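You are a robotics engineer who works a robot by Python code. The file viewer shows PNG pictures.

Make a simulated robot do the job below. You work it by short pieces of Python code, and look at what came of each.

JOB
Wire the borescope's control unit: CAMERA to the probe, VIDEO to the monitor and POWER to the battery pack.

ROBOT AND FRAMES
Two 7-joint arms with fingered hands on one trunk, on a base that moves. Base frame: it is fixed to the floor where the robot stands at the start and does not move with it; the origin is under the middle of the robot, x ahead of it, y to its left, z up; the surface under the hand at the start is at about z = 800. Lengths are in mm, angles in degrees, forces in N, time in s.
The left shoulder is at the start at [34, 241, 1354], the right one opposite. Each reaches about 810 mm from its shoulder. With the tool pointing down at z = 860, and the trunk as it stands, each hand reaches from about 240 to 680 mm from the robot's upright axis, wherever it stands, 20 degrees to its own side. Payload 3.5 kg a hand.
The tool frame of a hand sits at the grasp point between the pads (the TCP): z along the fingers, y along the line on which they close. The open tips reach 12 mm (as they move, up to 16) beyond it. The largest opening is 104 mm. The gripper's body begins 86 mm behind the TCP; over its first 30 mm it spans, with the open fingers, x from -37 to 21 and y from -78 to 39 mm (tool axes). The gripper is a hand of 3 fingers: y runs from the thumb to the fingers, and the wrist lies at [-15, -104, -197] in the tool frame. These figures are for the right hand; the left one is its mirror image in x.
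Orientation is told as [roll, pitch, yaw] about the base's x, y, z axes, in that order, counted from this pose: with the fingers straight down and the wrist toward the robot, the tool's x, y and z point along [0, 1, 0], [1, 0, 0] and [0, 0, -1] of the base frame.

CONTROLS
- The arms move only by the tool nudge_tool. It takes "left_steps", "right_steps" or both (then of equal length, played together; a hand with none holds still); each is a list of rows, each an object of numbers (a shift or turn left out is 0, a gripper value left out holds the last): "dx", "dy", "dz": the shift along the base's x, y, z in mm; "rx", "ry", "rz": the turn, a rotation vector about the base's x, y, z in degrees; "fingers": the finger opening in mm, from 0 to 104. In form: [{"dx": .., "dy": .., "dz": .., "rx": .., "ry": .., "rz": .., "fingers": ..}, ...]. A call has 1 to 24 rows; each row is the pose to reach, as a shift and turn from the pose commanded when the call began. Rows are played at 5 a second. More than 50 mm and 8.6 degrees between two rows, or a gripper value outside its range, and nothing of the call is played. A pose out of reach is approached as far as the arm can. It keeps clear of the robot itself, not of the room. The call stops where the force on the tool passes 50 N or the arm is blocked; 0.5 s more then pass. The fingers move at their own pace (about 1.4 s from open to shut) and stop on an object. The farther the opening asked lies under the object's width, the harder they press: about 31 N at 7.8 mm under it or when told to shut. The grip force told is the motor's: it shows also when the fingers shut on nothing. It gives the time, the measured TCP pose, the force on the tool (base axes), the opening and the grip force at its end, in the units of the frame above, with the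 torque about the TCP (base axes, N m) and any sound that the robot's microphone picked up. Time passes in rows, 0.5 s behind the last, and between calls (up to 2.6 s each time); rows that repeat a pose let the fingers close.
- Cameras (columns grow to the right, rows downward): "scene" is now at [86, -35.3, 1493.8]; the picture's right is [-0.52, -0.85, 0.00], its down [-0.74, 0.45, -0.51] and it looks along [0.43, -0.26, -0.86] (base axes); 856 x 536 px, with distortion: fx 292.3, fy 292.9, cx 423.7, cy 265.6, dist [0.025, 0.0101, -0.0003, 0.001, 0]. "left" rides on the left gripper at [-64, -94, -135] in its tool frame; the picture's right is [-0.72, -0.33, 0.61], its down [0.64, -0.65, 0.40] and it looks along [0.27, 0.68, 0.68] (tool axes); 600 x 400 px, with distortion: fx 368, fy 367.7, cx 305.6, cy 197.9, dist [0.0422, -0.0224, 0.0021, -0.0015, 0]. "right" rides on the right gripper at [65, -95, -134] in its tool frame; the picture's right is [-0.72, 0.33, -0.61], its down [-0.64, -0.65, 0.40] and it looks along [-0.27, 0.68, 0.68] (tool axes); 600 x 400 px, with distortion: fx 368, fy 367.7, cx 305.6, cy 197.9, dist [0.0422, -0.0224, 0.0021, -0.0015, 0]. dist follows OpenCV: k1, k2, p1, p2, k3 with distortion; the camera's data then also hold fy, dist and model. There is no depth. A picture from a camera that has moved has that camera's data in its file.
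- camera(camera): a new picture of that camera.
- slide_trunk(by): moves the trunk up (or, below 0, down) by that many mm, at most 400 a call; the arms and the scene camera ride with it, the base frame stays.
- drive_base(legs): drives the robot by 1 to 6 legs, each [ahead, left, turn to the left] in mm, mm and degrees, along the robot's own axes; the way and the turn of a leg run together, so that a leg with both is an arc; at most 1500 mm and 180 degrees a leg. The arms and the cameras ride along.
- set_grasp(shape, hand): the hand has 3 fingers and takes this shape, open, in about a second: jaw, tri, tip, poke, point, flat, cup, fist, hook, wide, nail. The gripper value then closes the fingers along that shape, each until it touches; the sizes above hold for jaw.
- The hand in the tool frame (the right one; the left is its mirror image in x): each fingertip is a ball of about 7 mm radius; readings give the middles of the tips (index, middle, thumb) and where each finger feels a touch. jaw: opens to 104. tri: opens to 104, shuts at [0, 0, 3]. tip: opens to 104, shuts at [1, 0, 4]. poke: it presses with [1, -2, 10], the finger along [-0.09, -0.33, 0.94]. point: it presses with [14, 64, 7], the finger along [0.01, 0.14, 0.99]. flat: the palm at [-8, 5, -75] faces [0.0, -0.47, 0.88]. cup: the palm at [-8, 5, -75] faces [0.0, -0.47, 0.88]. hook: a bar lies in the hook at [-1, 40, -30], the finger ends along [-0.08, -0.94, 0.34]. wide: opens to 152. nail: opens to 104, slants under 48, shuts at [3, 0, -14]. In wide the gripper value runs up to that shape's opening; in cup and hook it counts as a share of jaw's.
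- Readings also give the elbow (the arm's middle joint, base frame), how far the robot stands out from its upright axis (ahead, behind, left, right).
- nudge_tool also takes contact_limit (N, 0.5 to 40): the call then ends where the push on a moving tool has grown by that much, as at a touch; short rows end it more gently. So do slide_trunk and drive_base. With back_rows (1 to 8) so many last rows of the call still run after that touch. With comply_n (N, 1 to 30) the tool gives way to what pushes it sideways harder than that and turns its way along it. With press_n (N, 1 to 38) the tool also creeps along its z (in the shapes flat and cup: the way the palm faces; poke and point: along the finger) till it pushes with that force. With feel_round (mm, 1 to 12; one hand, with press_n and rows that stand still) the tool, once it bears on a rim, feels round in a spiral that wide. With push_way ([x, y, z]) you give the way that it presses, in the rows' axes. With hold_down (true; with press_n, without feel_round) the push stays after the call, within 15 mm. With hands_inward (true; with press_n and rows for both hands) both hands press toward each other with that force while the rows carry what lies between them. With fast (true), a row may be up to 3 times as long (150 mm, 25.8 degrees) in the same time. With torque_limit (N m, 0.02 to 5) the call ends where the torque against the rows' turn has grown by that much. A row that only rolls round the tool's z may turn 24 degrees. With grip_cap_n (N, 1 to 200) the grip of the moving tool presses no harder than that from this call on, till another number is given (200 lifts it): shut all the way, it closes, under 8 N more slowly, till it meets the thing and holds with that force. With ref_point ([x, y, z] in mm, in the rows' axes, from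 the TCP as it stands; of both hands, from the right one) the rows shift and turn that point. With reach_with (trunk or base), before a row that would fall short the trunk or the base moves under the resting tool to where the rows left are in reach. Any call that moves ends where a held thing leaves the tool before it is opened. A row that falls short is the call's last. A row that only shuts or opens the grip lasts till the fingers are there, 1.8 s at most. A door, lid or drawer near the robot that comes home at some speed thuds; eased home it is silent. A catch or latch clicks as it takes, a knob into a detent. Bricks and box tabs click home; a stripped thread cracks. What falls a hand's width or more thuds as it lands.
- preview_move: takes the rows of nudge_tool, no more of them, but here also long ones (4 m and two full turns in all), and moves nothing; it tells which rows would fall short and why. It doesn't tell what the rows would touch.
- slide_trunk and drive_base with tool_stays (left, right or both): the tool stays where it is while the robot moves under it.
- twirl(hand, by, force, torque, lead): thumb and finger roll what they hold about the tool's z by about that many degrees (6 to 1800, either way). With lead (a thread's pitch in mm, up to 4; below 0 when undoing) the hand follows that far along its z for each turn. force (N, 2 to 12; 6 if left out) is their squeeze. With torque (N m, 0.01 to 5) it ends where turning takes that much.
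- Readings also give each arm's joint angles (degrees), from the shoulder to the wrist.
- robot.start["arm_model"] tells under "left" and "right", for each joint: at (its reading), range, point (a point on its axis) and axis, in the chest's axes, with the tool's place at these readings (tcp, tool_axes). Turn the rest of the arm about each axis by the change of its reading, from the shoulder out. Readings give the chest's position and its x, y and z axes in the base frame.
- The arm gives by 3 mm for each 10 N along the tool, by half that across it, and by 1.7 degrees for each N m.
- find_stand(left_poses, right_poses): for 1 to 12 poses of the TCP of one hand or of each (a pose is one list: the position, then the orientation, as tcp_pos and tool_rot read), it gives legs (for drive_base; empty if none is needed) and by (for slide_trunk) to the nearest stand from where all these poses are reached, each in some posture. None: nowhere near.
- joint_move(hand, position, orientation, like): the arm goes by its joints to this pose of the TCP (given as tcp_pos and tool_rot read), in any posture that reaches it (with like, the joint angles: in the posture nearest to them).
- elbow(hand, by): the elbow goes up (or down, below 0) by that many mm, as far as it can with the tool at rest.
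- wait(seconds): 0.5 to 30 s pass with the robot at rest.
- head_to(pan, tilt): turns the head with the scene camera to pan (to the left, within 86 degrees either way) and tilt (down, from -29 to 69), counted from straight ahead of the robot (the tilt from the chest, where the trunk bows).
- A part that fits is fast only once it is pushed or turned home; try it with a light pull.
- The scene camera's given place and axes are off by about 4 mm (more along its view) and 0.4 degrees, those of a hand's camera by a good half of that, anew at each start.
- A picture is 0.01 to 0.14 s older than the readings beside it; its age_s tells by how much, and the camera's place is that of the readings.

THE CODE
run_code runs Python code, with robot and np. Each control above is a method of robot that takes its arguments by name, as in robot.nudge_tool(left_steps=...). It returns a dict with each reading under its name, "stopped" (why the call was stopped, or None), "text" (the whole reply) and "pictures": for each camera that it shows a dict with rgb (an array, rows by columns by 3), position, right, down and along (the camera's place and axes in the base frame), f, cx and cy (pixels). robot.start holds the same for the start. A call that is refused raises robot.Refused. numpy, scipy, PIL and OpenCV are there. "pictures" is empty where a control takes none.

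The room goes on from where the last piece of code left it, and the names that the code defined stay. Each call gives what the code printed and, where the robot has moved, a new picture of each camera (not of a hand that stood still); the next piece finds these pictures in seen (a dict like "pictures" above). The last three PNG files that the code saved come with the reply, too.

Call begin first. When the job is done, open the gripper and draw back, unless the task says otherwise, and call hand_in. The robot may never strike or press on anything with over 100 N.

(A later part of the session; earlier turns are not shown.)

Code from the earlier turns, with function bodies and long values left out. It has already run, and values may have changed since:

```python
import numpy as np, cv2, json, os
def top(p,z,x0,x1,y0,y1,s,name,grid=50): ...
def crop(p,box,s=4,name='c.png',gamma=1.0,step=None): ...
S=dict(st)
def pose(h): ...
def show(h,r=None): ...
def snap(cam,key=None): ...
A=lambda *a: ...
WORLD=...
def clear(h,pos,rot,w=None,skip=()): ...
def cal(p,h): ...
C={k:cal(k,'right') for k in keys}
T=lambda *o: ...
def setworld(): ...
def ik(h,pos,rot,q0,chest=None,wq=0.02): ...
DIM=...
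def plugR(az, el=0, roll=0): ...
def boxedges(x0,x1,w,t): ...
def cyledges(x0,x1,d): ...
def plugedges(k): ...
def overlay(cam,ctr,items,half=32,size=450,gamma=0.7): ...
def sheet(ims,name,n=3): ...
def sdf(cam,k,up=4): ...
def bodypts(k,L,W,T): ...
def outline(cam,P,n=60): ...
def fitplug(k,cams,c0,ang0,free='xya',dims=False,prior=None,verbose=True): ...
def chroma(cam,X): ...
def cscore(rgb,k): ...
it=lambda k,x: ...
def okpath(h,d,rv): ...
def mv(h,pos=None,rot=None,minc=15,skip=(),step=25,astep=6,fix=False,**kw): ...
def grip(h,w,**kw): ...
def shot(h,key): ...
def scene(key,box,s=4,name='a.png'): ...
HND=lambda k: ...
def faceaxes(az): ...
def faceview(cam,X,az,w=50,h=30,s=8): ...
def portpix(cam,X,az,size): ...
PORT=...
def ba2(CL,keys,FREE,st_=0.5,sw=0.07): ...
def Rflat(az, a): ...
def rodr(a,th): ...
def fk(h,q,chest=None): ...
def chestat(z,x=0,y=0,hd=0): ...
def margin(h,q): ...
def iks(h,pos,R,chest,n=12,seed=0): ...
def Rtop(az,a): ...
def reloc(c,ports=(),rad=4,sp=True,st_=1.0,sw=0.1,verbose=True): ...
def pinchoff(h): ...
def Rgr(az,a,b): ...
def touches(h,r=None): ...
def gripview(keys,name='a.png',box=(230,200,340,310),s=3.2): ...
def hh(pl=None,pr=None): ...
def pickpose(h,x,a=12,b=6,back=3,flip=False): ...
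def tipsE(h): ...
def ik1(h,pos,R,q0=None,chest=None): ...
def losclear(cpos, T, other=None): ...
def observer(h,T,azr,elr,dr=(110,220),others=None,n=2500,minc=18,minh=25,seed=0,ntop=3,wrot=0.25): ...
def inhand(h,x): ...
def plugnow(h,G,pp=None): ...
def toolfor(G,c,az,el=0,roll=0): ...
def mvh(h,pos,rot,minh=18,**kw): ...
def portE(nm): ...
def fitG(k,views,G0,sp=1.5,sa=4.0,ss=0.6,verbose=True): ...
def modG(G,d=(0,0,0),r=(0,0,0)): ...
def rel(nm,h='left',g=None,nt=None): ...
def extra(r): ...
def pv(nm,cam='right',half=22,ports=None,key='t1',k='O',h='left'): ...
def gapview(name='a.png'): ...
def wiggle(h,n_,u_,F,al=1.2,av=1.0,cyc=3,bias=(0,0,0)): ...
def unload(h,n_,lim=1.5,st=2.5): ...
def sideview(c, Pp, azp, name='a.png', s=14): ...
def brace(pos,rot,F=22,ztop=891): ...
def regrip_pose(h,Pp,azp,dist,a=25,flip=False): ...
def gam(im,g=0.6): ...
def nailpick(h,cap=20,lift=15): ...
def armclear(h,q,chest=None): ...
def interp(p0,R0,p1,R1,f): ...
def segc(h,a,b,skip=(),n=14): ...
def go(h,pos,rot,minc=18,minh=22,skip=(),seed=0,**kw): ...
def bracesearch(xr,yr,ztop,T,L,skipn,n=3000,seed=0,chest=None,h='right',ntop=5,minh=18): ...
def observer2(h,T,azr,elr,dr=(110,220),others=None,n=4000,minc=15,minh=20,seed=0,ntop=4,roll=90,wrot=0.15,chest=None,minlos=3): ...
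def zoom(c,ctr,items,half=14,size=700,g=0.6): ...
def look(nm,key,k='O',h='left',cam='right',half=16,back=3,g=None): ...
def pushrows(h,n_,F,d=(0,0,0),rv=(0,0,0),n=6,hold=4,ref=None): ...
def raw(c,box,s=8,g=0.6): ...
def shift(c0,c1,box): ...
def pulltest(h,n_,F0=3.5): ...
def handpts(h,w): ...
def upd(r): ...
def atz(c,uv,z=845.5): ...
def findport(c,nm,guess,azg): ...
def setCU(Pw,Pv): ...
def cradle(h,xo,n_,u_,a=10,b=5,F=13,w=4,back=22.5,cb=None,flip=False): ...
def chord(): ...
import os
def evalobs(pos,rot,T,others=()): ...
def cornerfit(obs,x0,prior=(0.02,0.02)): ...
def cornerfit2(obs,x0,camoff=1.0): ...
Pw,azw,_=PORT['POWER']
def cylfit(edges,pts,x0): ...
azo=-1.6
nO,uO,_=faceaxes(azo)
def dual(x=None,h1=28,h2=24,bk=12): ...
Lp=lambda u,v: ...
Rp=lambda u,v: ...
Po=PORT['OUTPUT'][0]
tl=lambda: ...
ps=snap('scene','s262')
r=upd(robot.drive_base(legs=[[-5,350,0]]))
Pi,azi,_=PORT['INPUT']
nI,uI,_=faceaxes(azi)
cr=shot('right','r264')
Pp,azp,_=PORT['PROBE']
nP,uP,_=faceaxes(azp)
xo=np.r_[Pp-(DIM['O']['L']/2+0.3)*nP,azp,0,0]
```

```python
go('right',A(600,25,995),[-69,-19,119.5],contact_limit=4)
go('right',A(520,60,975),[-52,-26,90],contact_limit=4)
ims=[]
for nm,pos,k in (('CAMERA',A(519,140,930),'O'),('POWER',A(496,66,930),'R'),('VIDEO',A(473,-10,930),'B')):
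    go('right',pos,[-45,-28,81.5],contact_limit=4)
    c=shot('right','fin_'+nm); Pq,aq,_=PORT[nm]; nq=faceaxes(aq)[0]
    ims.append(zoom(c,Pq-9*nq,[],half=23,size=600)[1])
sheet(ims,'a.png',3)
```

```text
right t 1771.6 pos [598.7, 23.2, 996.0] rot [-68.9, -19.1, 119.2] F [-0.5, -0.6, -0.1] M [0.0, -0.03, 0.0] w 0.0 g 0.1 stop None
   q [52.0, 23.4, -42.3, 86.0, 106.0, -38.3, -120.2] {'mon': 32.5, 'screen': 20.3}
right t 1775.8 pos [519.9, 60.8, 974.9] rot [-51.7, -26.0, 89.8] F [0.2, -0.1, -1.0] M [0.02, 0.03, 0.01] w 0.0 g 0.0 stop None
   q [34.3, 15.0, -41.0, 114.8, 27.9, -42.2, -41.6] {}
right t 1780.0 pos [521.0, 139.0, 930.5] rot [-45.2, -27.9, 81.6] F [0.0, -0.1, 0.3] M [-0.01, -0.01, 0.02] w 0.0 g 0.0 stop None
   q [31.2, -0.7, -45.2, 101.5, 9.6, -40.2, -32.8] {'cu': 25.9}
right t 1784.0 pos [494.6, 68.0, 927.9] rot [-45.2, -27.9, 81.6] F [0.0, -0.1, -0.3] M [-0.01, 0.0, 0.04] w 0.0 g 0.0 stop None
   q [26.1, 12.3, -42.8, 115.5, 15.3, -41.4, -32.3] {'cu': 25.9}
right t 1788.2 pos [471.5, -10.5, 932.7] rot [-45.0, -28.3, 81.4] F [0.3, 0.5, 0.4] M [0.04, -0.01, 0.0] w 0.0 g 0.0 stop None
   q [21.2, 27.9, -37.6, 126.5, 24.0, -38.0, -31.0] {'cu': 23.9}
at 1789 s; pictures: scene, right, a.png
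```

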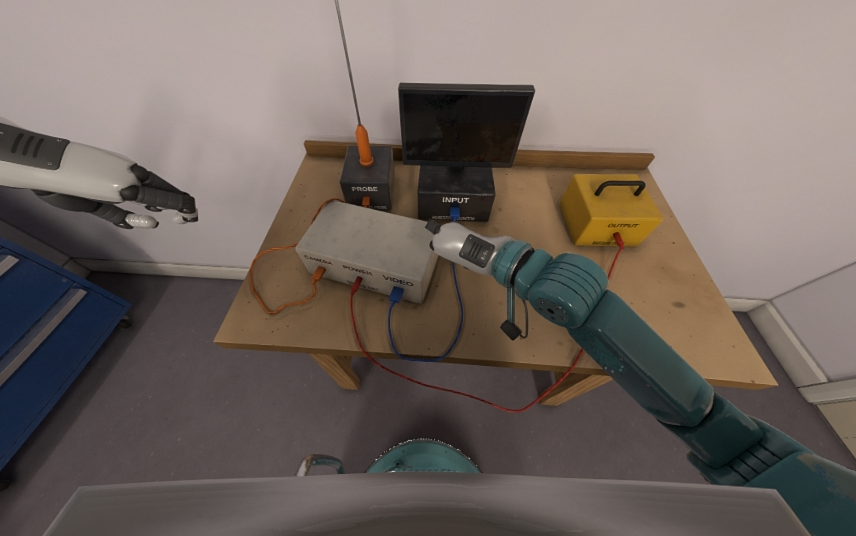

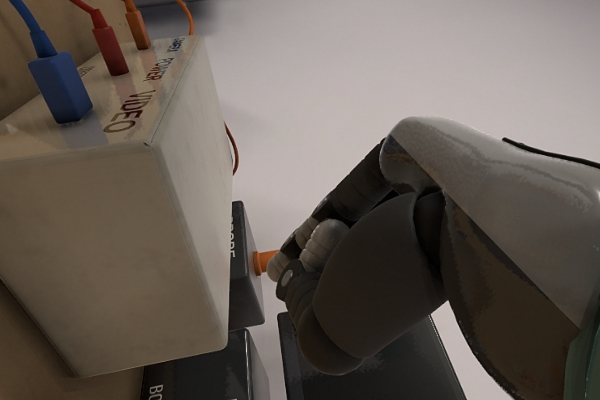

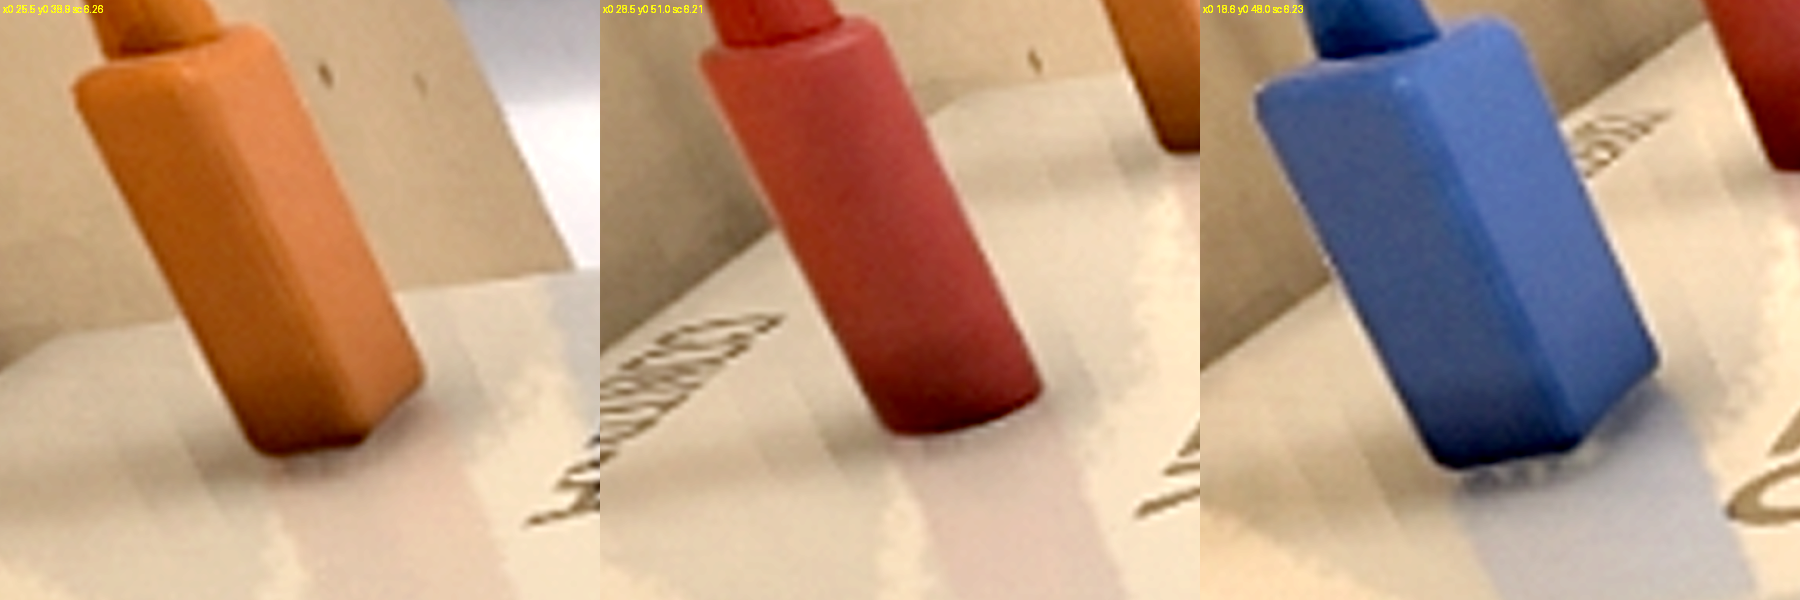

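```python
PV=WORLD.pop('pv')
Pv=A(420.6,63.4,845.5); nV,uV,_=faceaxes(azw)
grip('left',16,grip_cap_n=20)
go('left',A(385,120,960),Rgr(azw,10,5))
Rg=Rgr(azw,10,5)
mvh('left',Pv-36*nV+A(0,0,48),Rg,step=10,contact_limit=4)
cl=shot('left','l265'); cr=shot('right','r265')
xv=fitplug('B',[cl,cr],Pv-14*nV,[azw,0,0],free='xyza'); print((xv[:3]-Pv)@nV,(xv[:3]-Pv)@uV)
sheet([overlay(c,xv[:3],it('B',xv),half=28,size=600) for c in (cl,cr)],'a.png',2)
```

```text
left t 1789.9 pos [400.7, 332.7, 1040.1] rot [14.3, -6.0, -86.3] F [0.2, -0.6, 0.4] M [0.0, -0.02, 0.0] w 16.2 g 0.0 stop None
   tips [[-2.7, 15.0, -14.2], [9.7, -3.6, -47.5], [-2.7, -14.6, -15.0]] None
left t 1792.4 pos [384.3, 117.8, 959.8] rot [9.7, -4.6, -107.6] F [0.2, 0.9, 0.0] M [0.0, 0.0, -0.02] w 16.8 g 0.1 stop None
   q [65.8, 48.0, -57.1, 119.6, 97.8, -70.4, -48.2] {}
left t 1796.3 pos [385.8, 74.2, 893.3] rot [9.8, -5.3, -107.8] F [0.1, -0.4, 0.3] M [0.02, 0.03, -0.02] w 16.8 g 0.0 stop None
   q [60.7, 41.0, -64.1, 114.9, 87.6, -63.6, -49.0] {'cu': 34.3}
B c [406.99  66.81 845.5 ] az,el,roll [-17.34   0.     0.  ] dims [27.  20.  11.5] med|r| 0.54
-14.013916698976157 0.6264008888369968
at 1797 s; pictures: scene, left, a.png
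```

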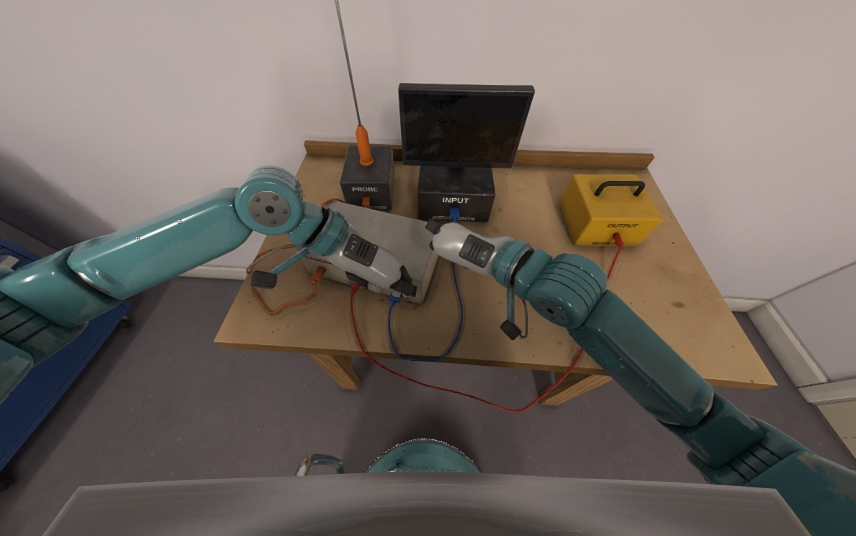

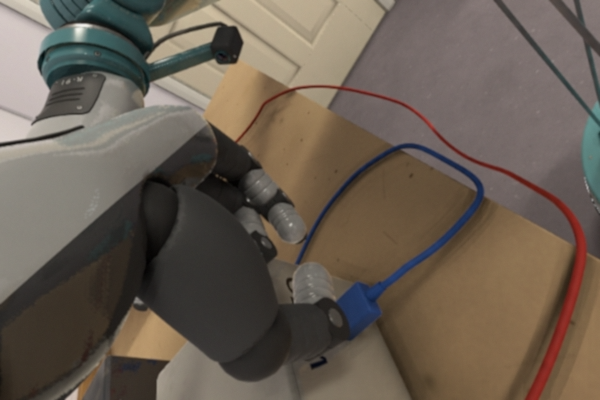

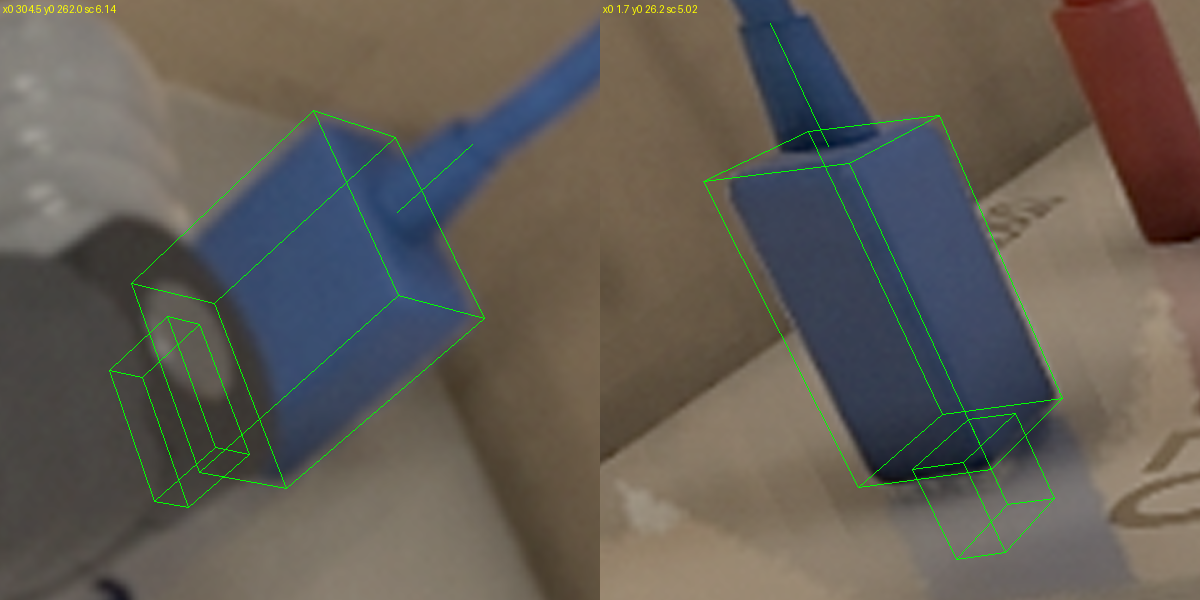

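```python
mid={}
xv[3]=azw
cradle('left',xv,nV,uV,F=12,w=4,cb=lambda: mid.update(c=shot('right','r266')))
c2=shot('right','r267')
sheet([zoom(c,Pv-3*nV,[],half=13,size=600)[1] for c in (C['fin_VIDEO'],mid['c'],c2)],'a.png',3)
```

```text
left t 1799.7 pos [388.2, 68.5, 848.0] rot [10.0, -5.2, -107.8] F [-0.4, -0.1, 0.9] M [0.02, -0.01, -0.02] w 16.8 g 0.1 stop None
   q [56.5, 38.9, -66.3, 109.7, 84.5, -60.2, -54.0] {'pw': 29.7}
left t 1801.2 pos [391.1, 69.5, 830.9] rot [10.4, -5.1, -107.2] F [-0.1, -1.1, 0.0] M [0.01, 0.01, 0.01] w 16.8 g 0.1 stop None
   q [54.9, 38.8, -66.9, 108.4, 83.2, -58.5, -55.5] {'table': 37.1, 'pw': 24.3}
left t 1802.9 pos [390.7, 69.7, 831.2] rot [10.4, -5.1, -107.2] F [-1.0, 0.6, 0.3] M [0.01, 0.02, 0.03] w 2.8 g 2.9 stop None
   tips [[-4.1, 7.8, -13.4], [9.0, -4.0, -55.2], [-2.6, -11.4, -15.4]] [[-2.9, 1.0, -13.1], None, [-1.4, -5.3, -13.6]]
left t 1805.1 pos [394.7, 69.8, 832.2] rot [10.3, -5.1, -107.3] F [-6.9, 0.6, 0.2] M [-0.01, -0.07, 0.02] w 2.0 g 0.0 stop None
   | stops so far: 1
[array([390.7,  68.1, 844.9]), None, array([394.4,  79.4, 844.9])]
left t 1809.5 pos [393.2, 67.7, 831.8] rot [10.2, -5.0, -107.4] F [-12.0, 3.0, 0.1] M [-0.03, -0.11, -0.03] w 2.6 g 0.6 stop None
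   | stops so far: 1
[array([390. ,  63.8, 843.4]), None, array([392.7,  77.1, 844.7])] 0.5628532132733534 0.1
left t 1812.2 pos [392.1, 70.0, 833.1] rot [10.4, -5.0, -107.2] F [-2.3, 0.5, 1.1] M [0.02, -0.05, 0.03] w 2.1 g 0.5 stop None
   | stops so far: 1
left t 1813.4 pos [394.7, 69.5, 831.5] rot [10.4, -5.0, -107.2] F [0.2, 0.3, -0.2] M [-0.04, 0.02, 0.0] w 18.2 g 0.1 stop None
   tips [[-3.0, 16.6, -13.1], [8.7, -3.8, -47.0], [-2.1, -17.4, -15.6]] [None, None, [1.7, -10.6, -14.1]]
left t 1814.8 pos [391.6, 69.3, 846.4] rot [10.4, -5.0, -107.2] F [-0.1, 0.1, -0.3] M [-0.01, -0.02, 0.0] w 17.1 g 0.1 stop None
left t 1817.1 pos [392.5, 71.3, 894.1] rot [10.4, -5.0, -107.2] F [0.0, 0.2, -0.7] M [0.01, 0.0, 0.01] w 17.1 g 0.2 stop None
at 1818 s; pictures: scene, left, a.png
```

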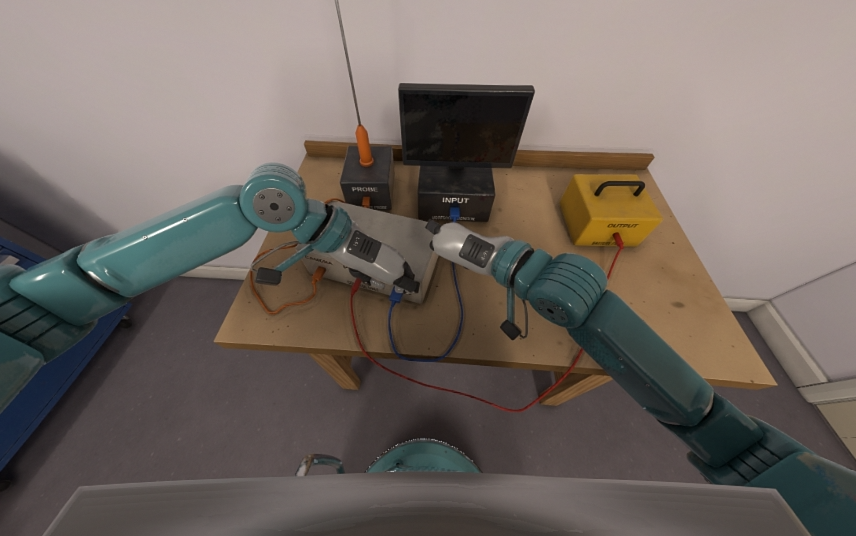

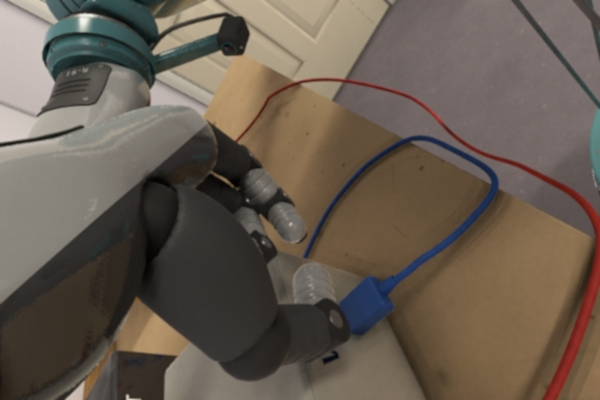

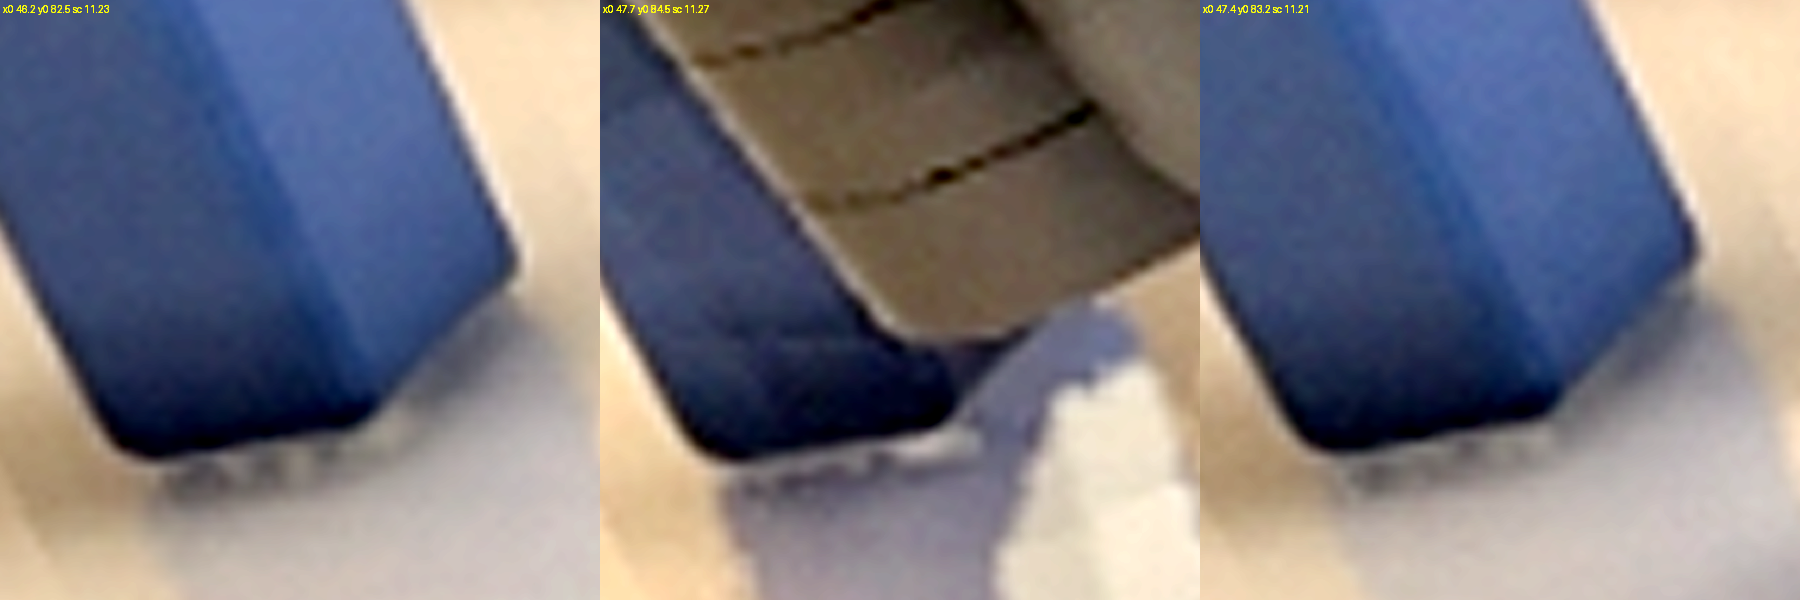

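```python
WORLD['pv']=PV
mvh('left',A(370,110,960),Rg,step=15); go('left',A(380,330,1040),Rgr(5,14,6))
go('right',A(450,-80,985),[-40,-22,75]); go('right',A(420,-330,1040),[-15,-10,50])
r=upd(robot.drive_base(legs=[[-130,-60,0]])); print(S['robot x, y, heading'],r['stopped'])
for h in ('left','right'):
    upd(robot.set_grasp(shape='jaw',hand=h)); show(h)
upd(robot.wait(seconds=5))
pf=snap('scene','final'); p0=robot.start['pictures']['scene']
a=top(p0,891,250,820,-620,380,0.85,'t0.png',grid=100); b=top(pf,891,250,820,-620,380,0.85,'t1.png',grid=100)
os.remove('t0.png'); os.remove('t1.png')
sheet([np.array(a),np.array(b)],'a.png',2); crop(pf,(220,60,720,400),3,'b.png',0.8)
```

```text
left t 1819.3 pos [368.5, 108.7, 960.0] rot [9.8, -4.7, -107.6] F [-0.4, 1.5, -0.1] M [0.01, 0.01, 0.0] w 17.1 g 0.0 stop None
   q [64.7, 47.8, -56.8, 123.2, 95.6, -69.9, -44.6] {'cu': 28.7}
left t 1821.9 pos [382.1, 329.5, 1040.8] rot [14.3, -5.6, -86.5] F [0.2, 0.5, -0.6] M [0.01, 0.0, 0.01] w 17.0 g 0.1 stop None
   q [55.0, 92.0, -38.9, 120.1, 126.4, -63.2, -67.7] {}
right t 1823.2 pos [451.1, -80.6, 985.3] rot [-39.6, -21.9, 74.9] F [0.1, -0.2, 0.1] M [0.01, 0.01, -0.03] w 0.0 g 0.1 stop None
   q [24.6, 37.3, -27.6, 140.6, 32.9, -57.8, -22.4] {'cu': 31.2}
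right t 1825.8 pos [418.8, -329.8, 1039.5] rot [-14.8, -10.0, 50.2] F [0.1, -1.1, 0.0] M [-0.03, 0.02, -0.01] w 0.0 g 0.0 stop None
   q [3.1, 67.0, 27.8, 128.2, 87.5, -72.0, -23.7] {}
[-133.6, -44.9, 0.1] None
left t 1828.3 pos [251.8, 269.2, 1040.0] rot [14.3, -5.6, -86.5] F [0.4, 0.5, -0.3] M [0.03, -0.02, 0.0] w 94.5 g 0.0 stop None
right t 1829.5 pos [289.0, -390.7, 1039.0] rot [-15.1, -10.1, 50.2] F [-0.5, -0.8, -0.4] M [-0.02, 0.01, 0.01] w 95.9 g 0.2 stop None
at 1836 s; pictures: scene, right, left, a.png, b.png
```

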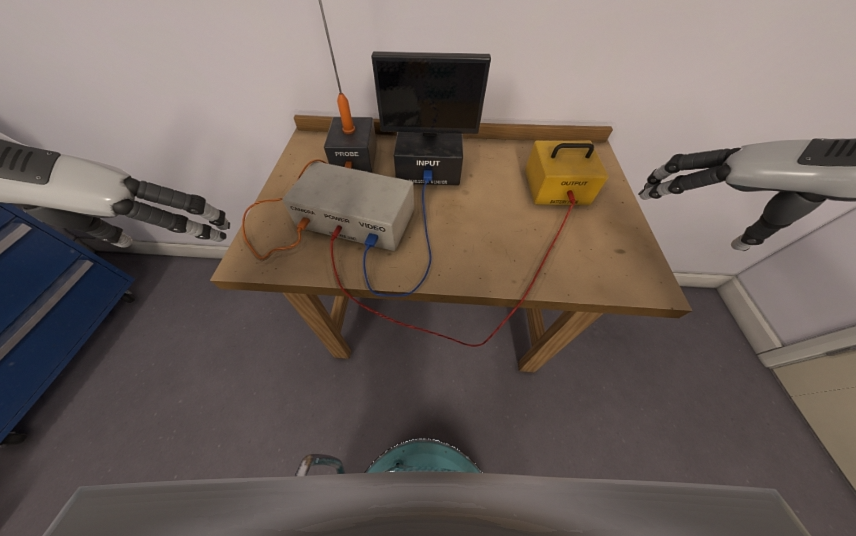

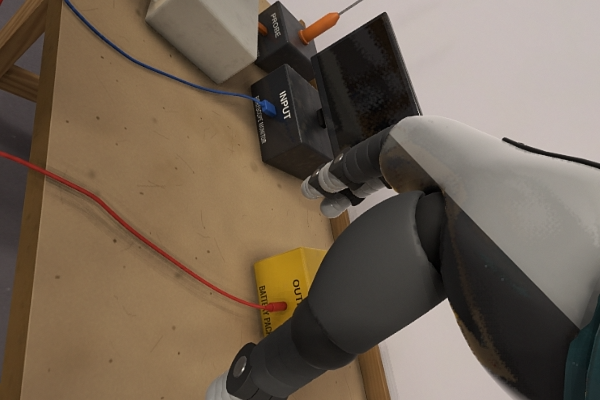

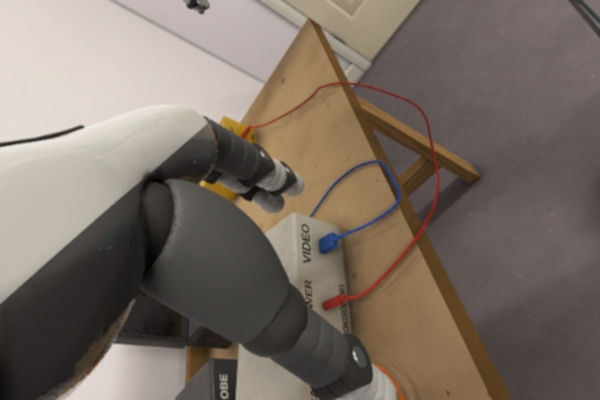

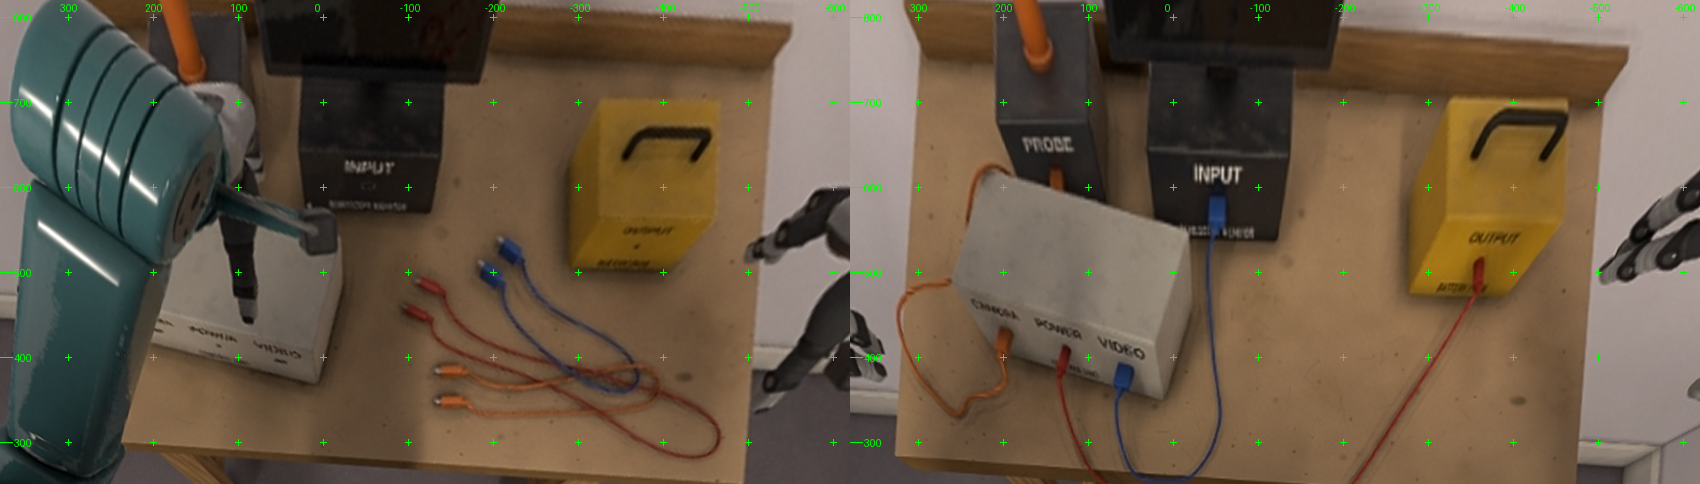

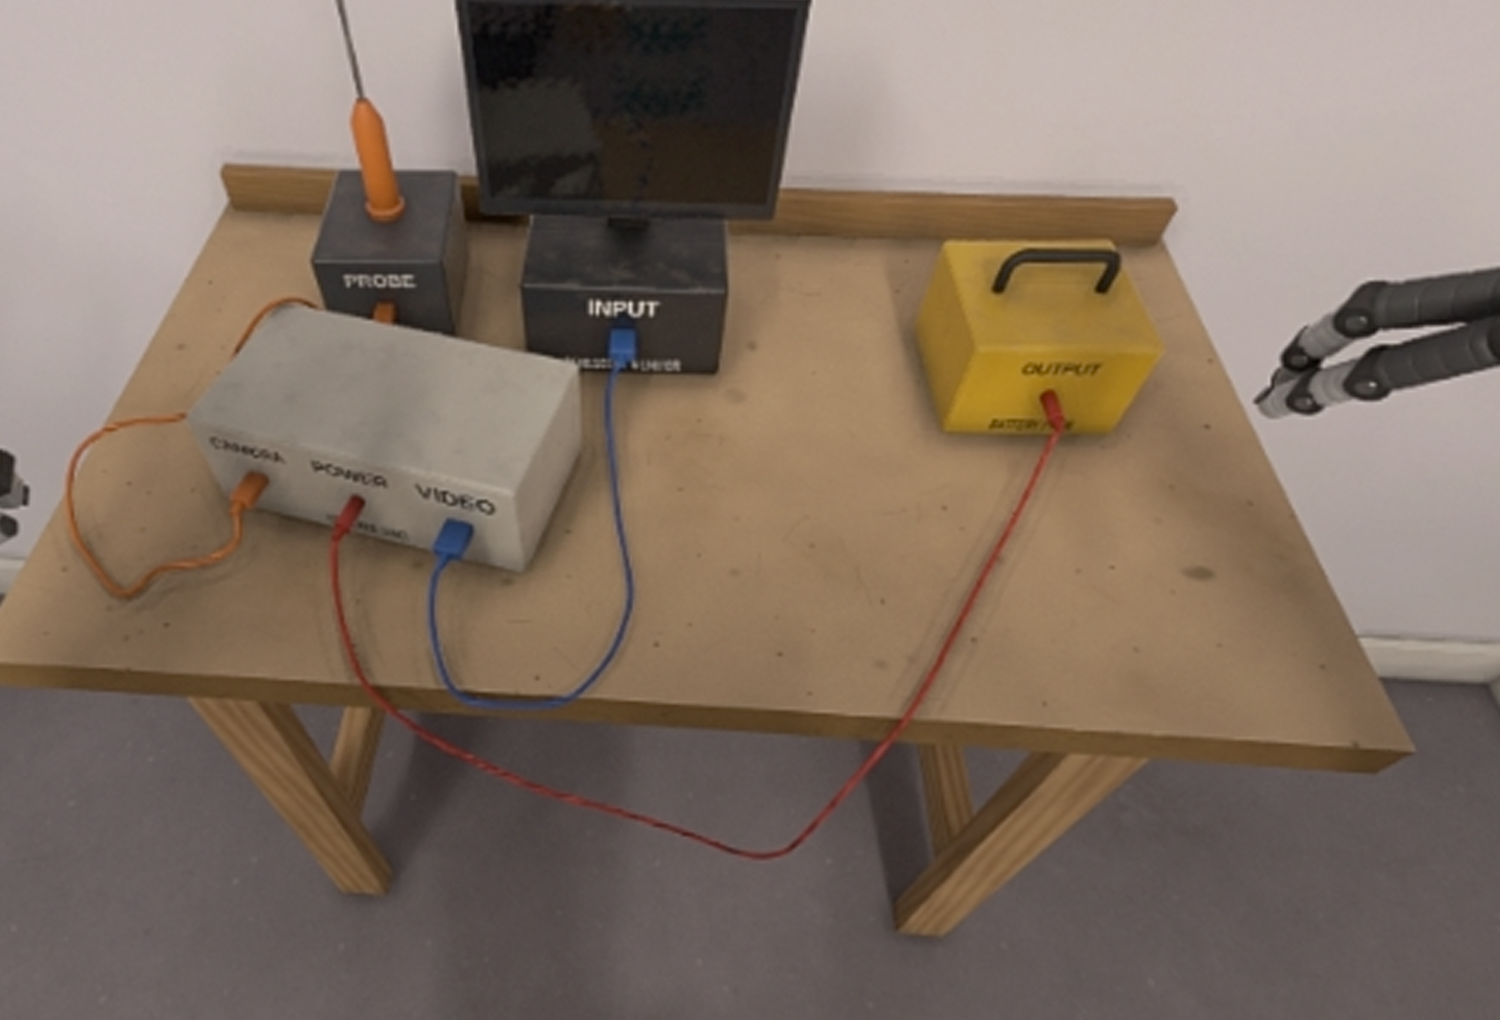

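Request:
hand_in()

```text
Handed in.
```

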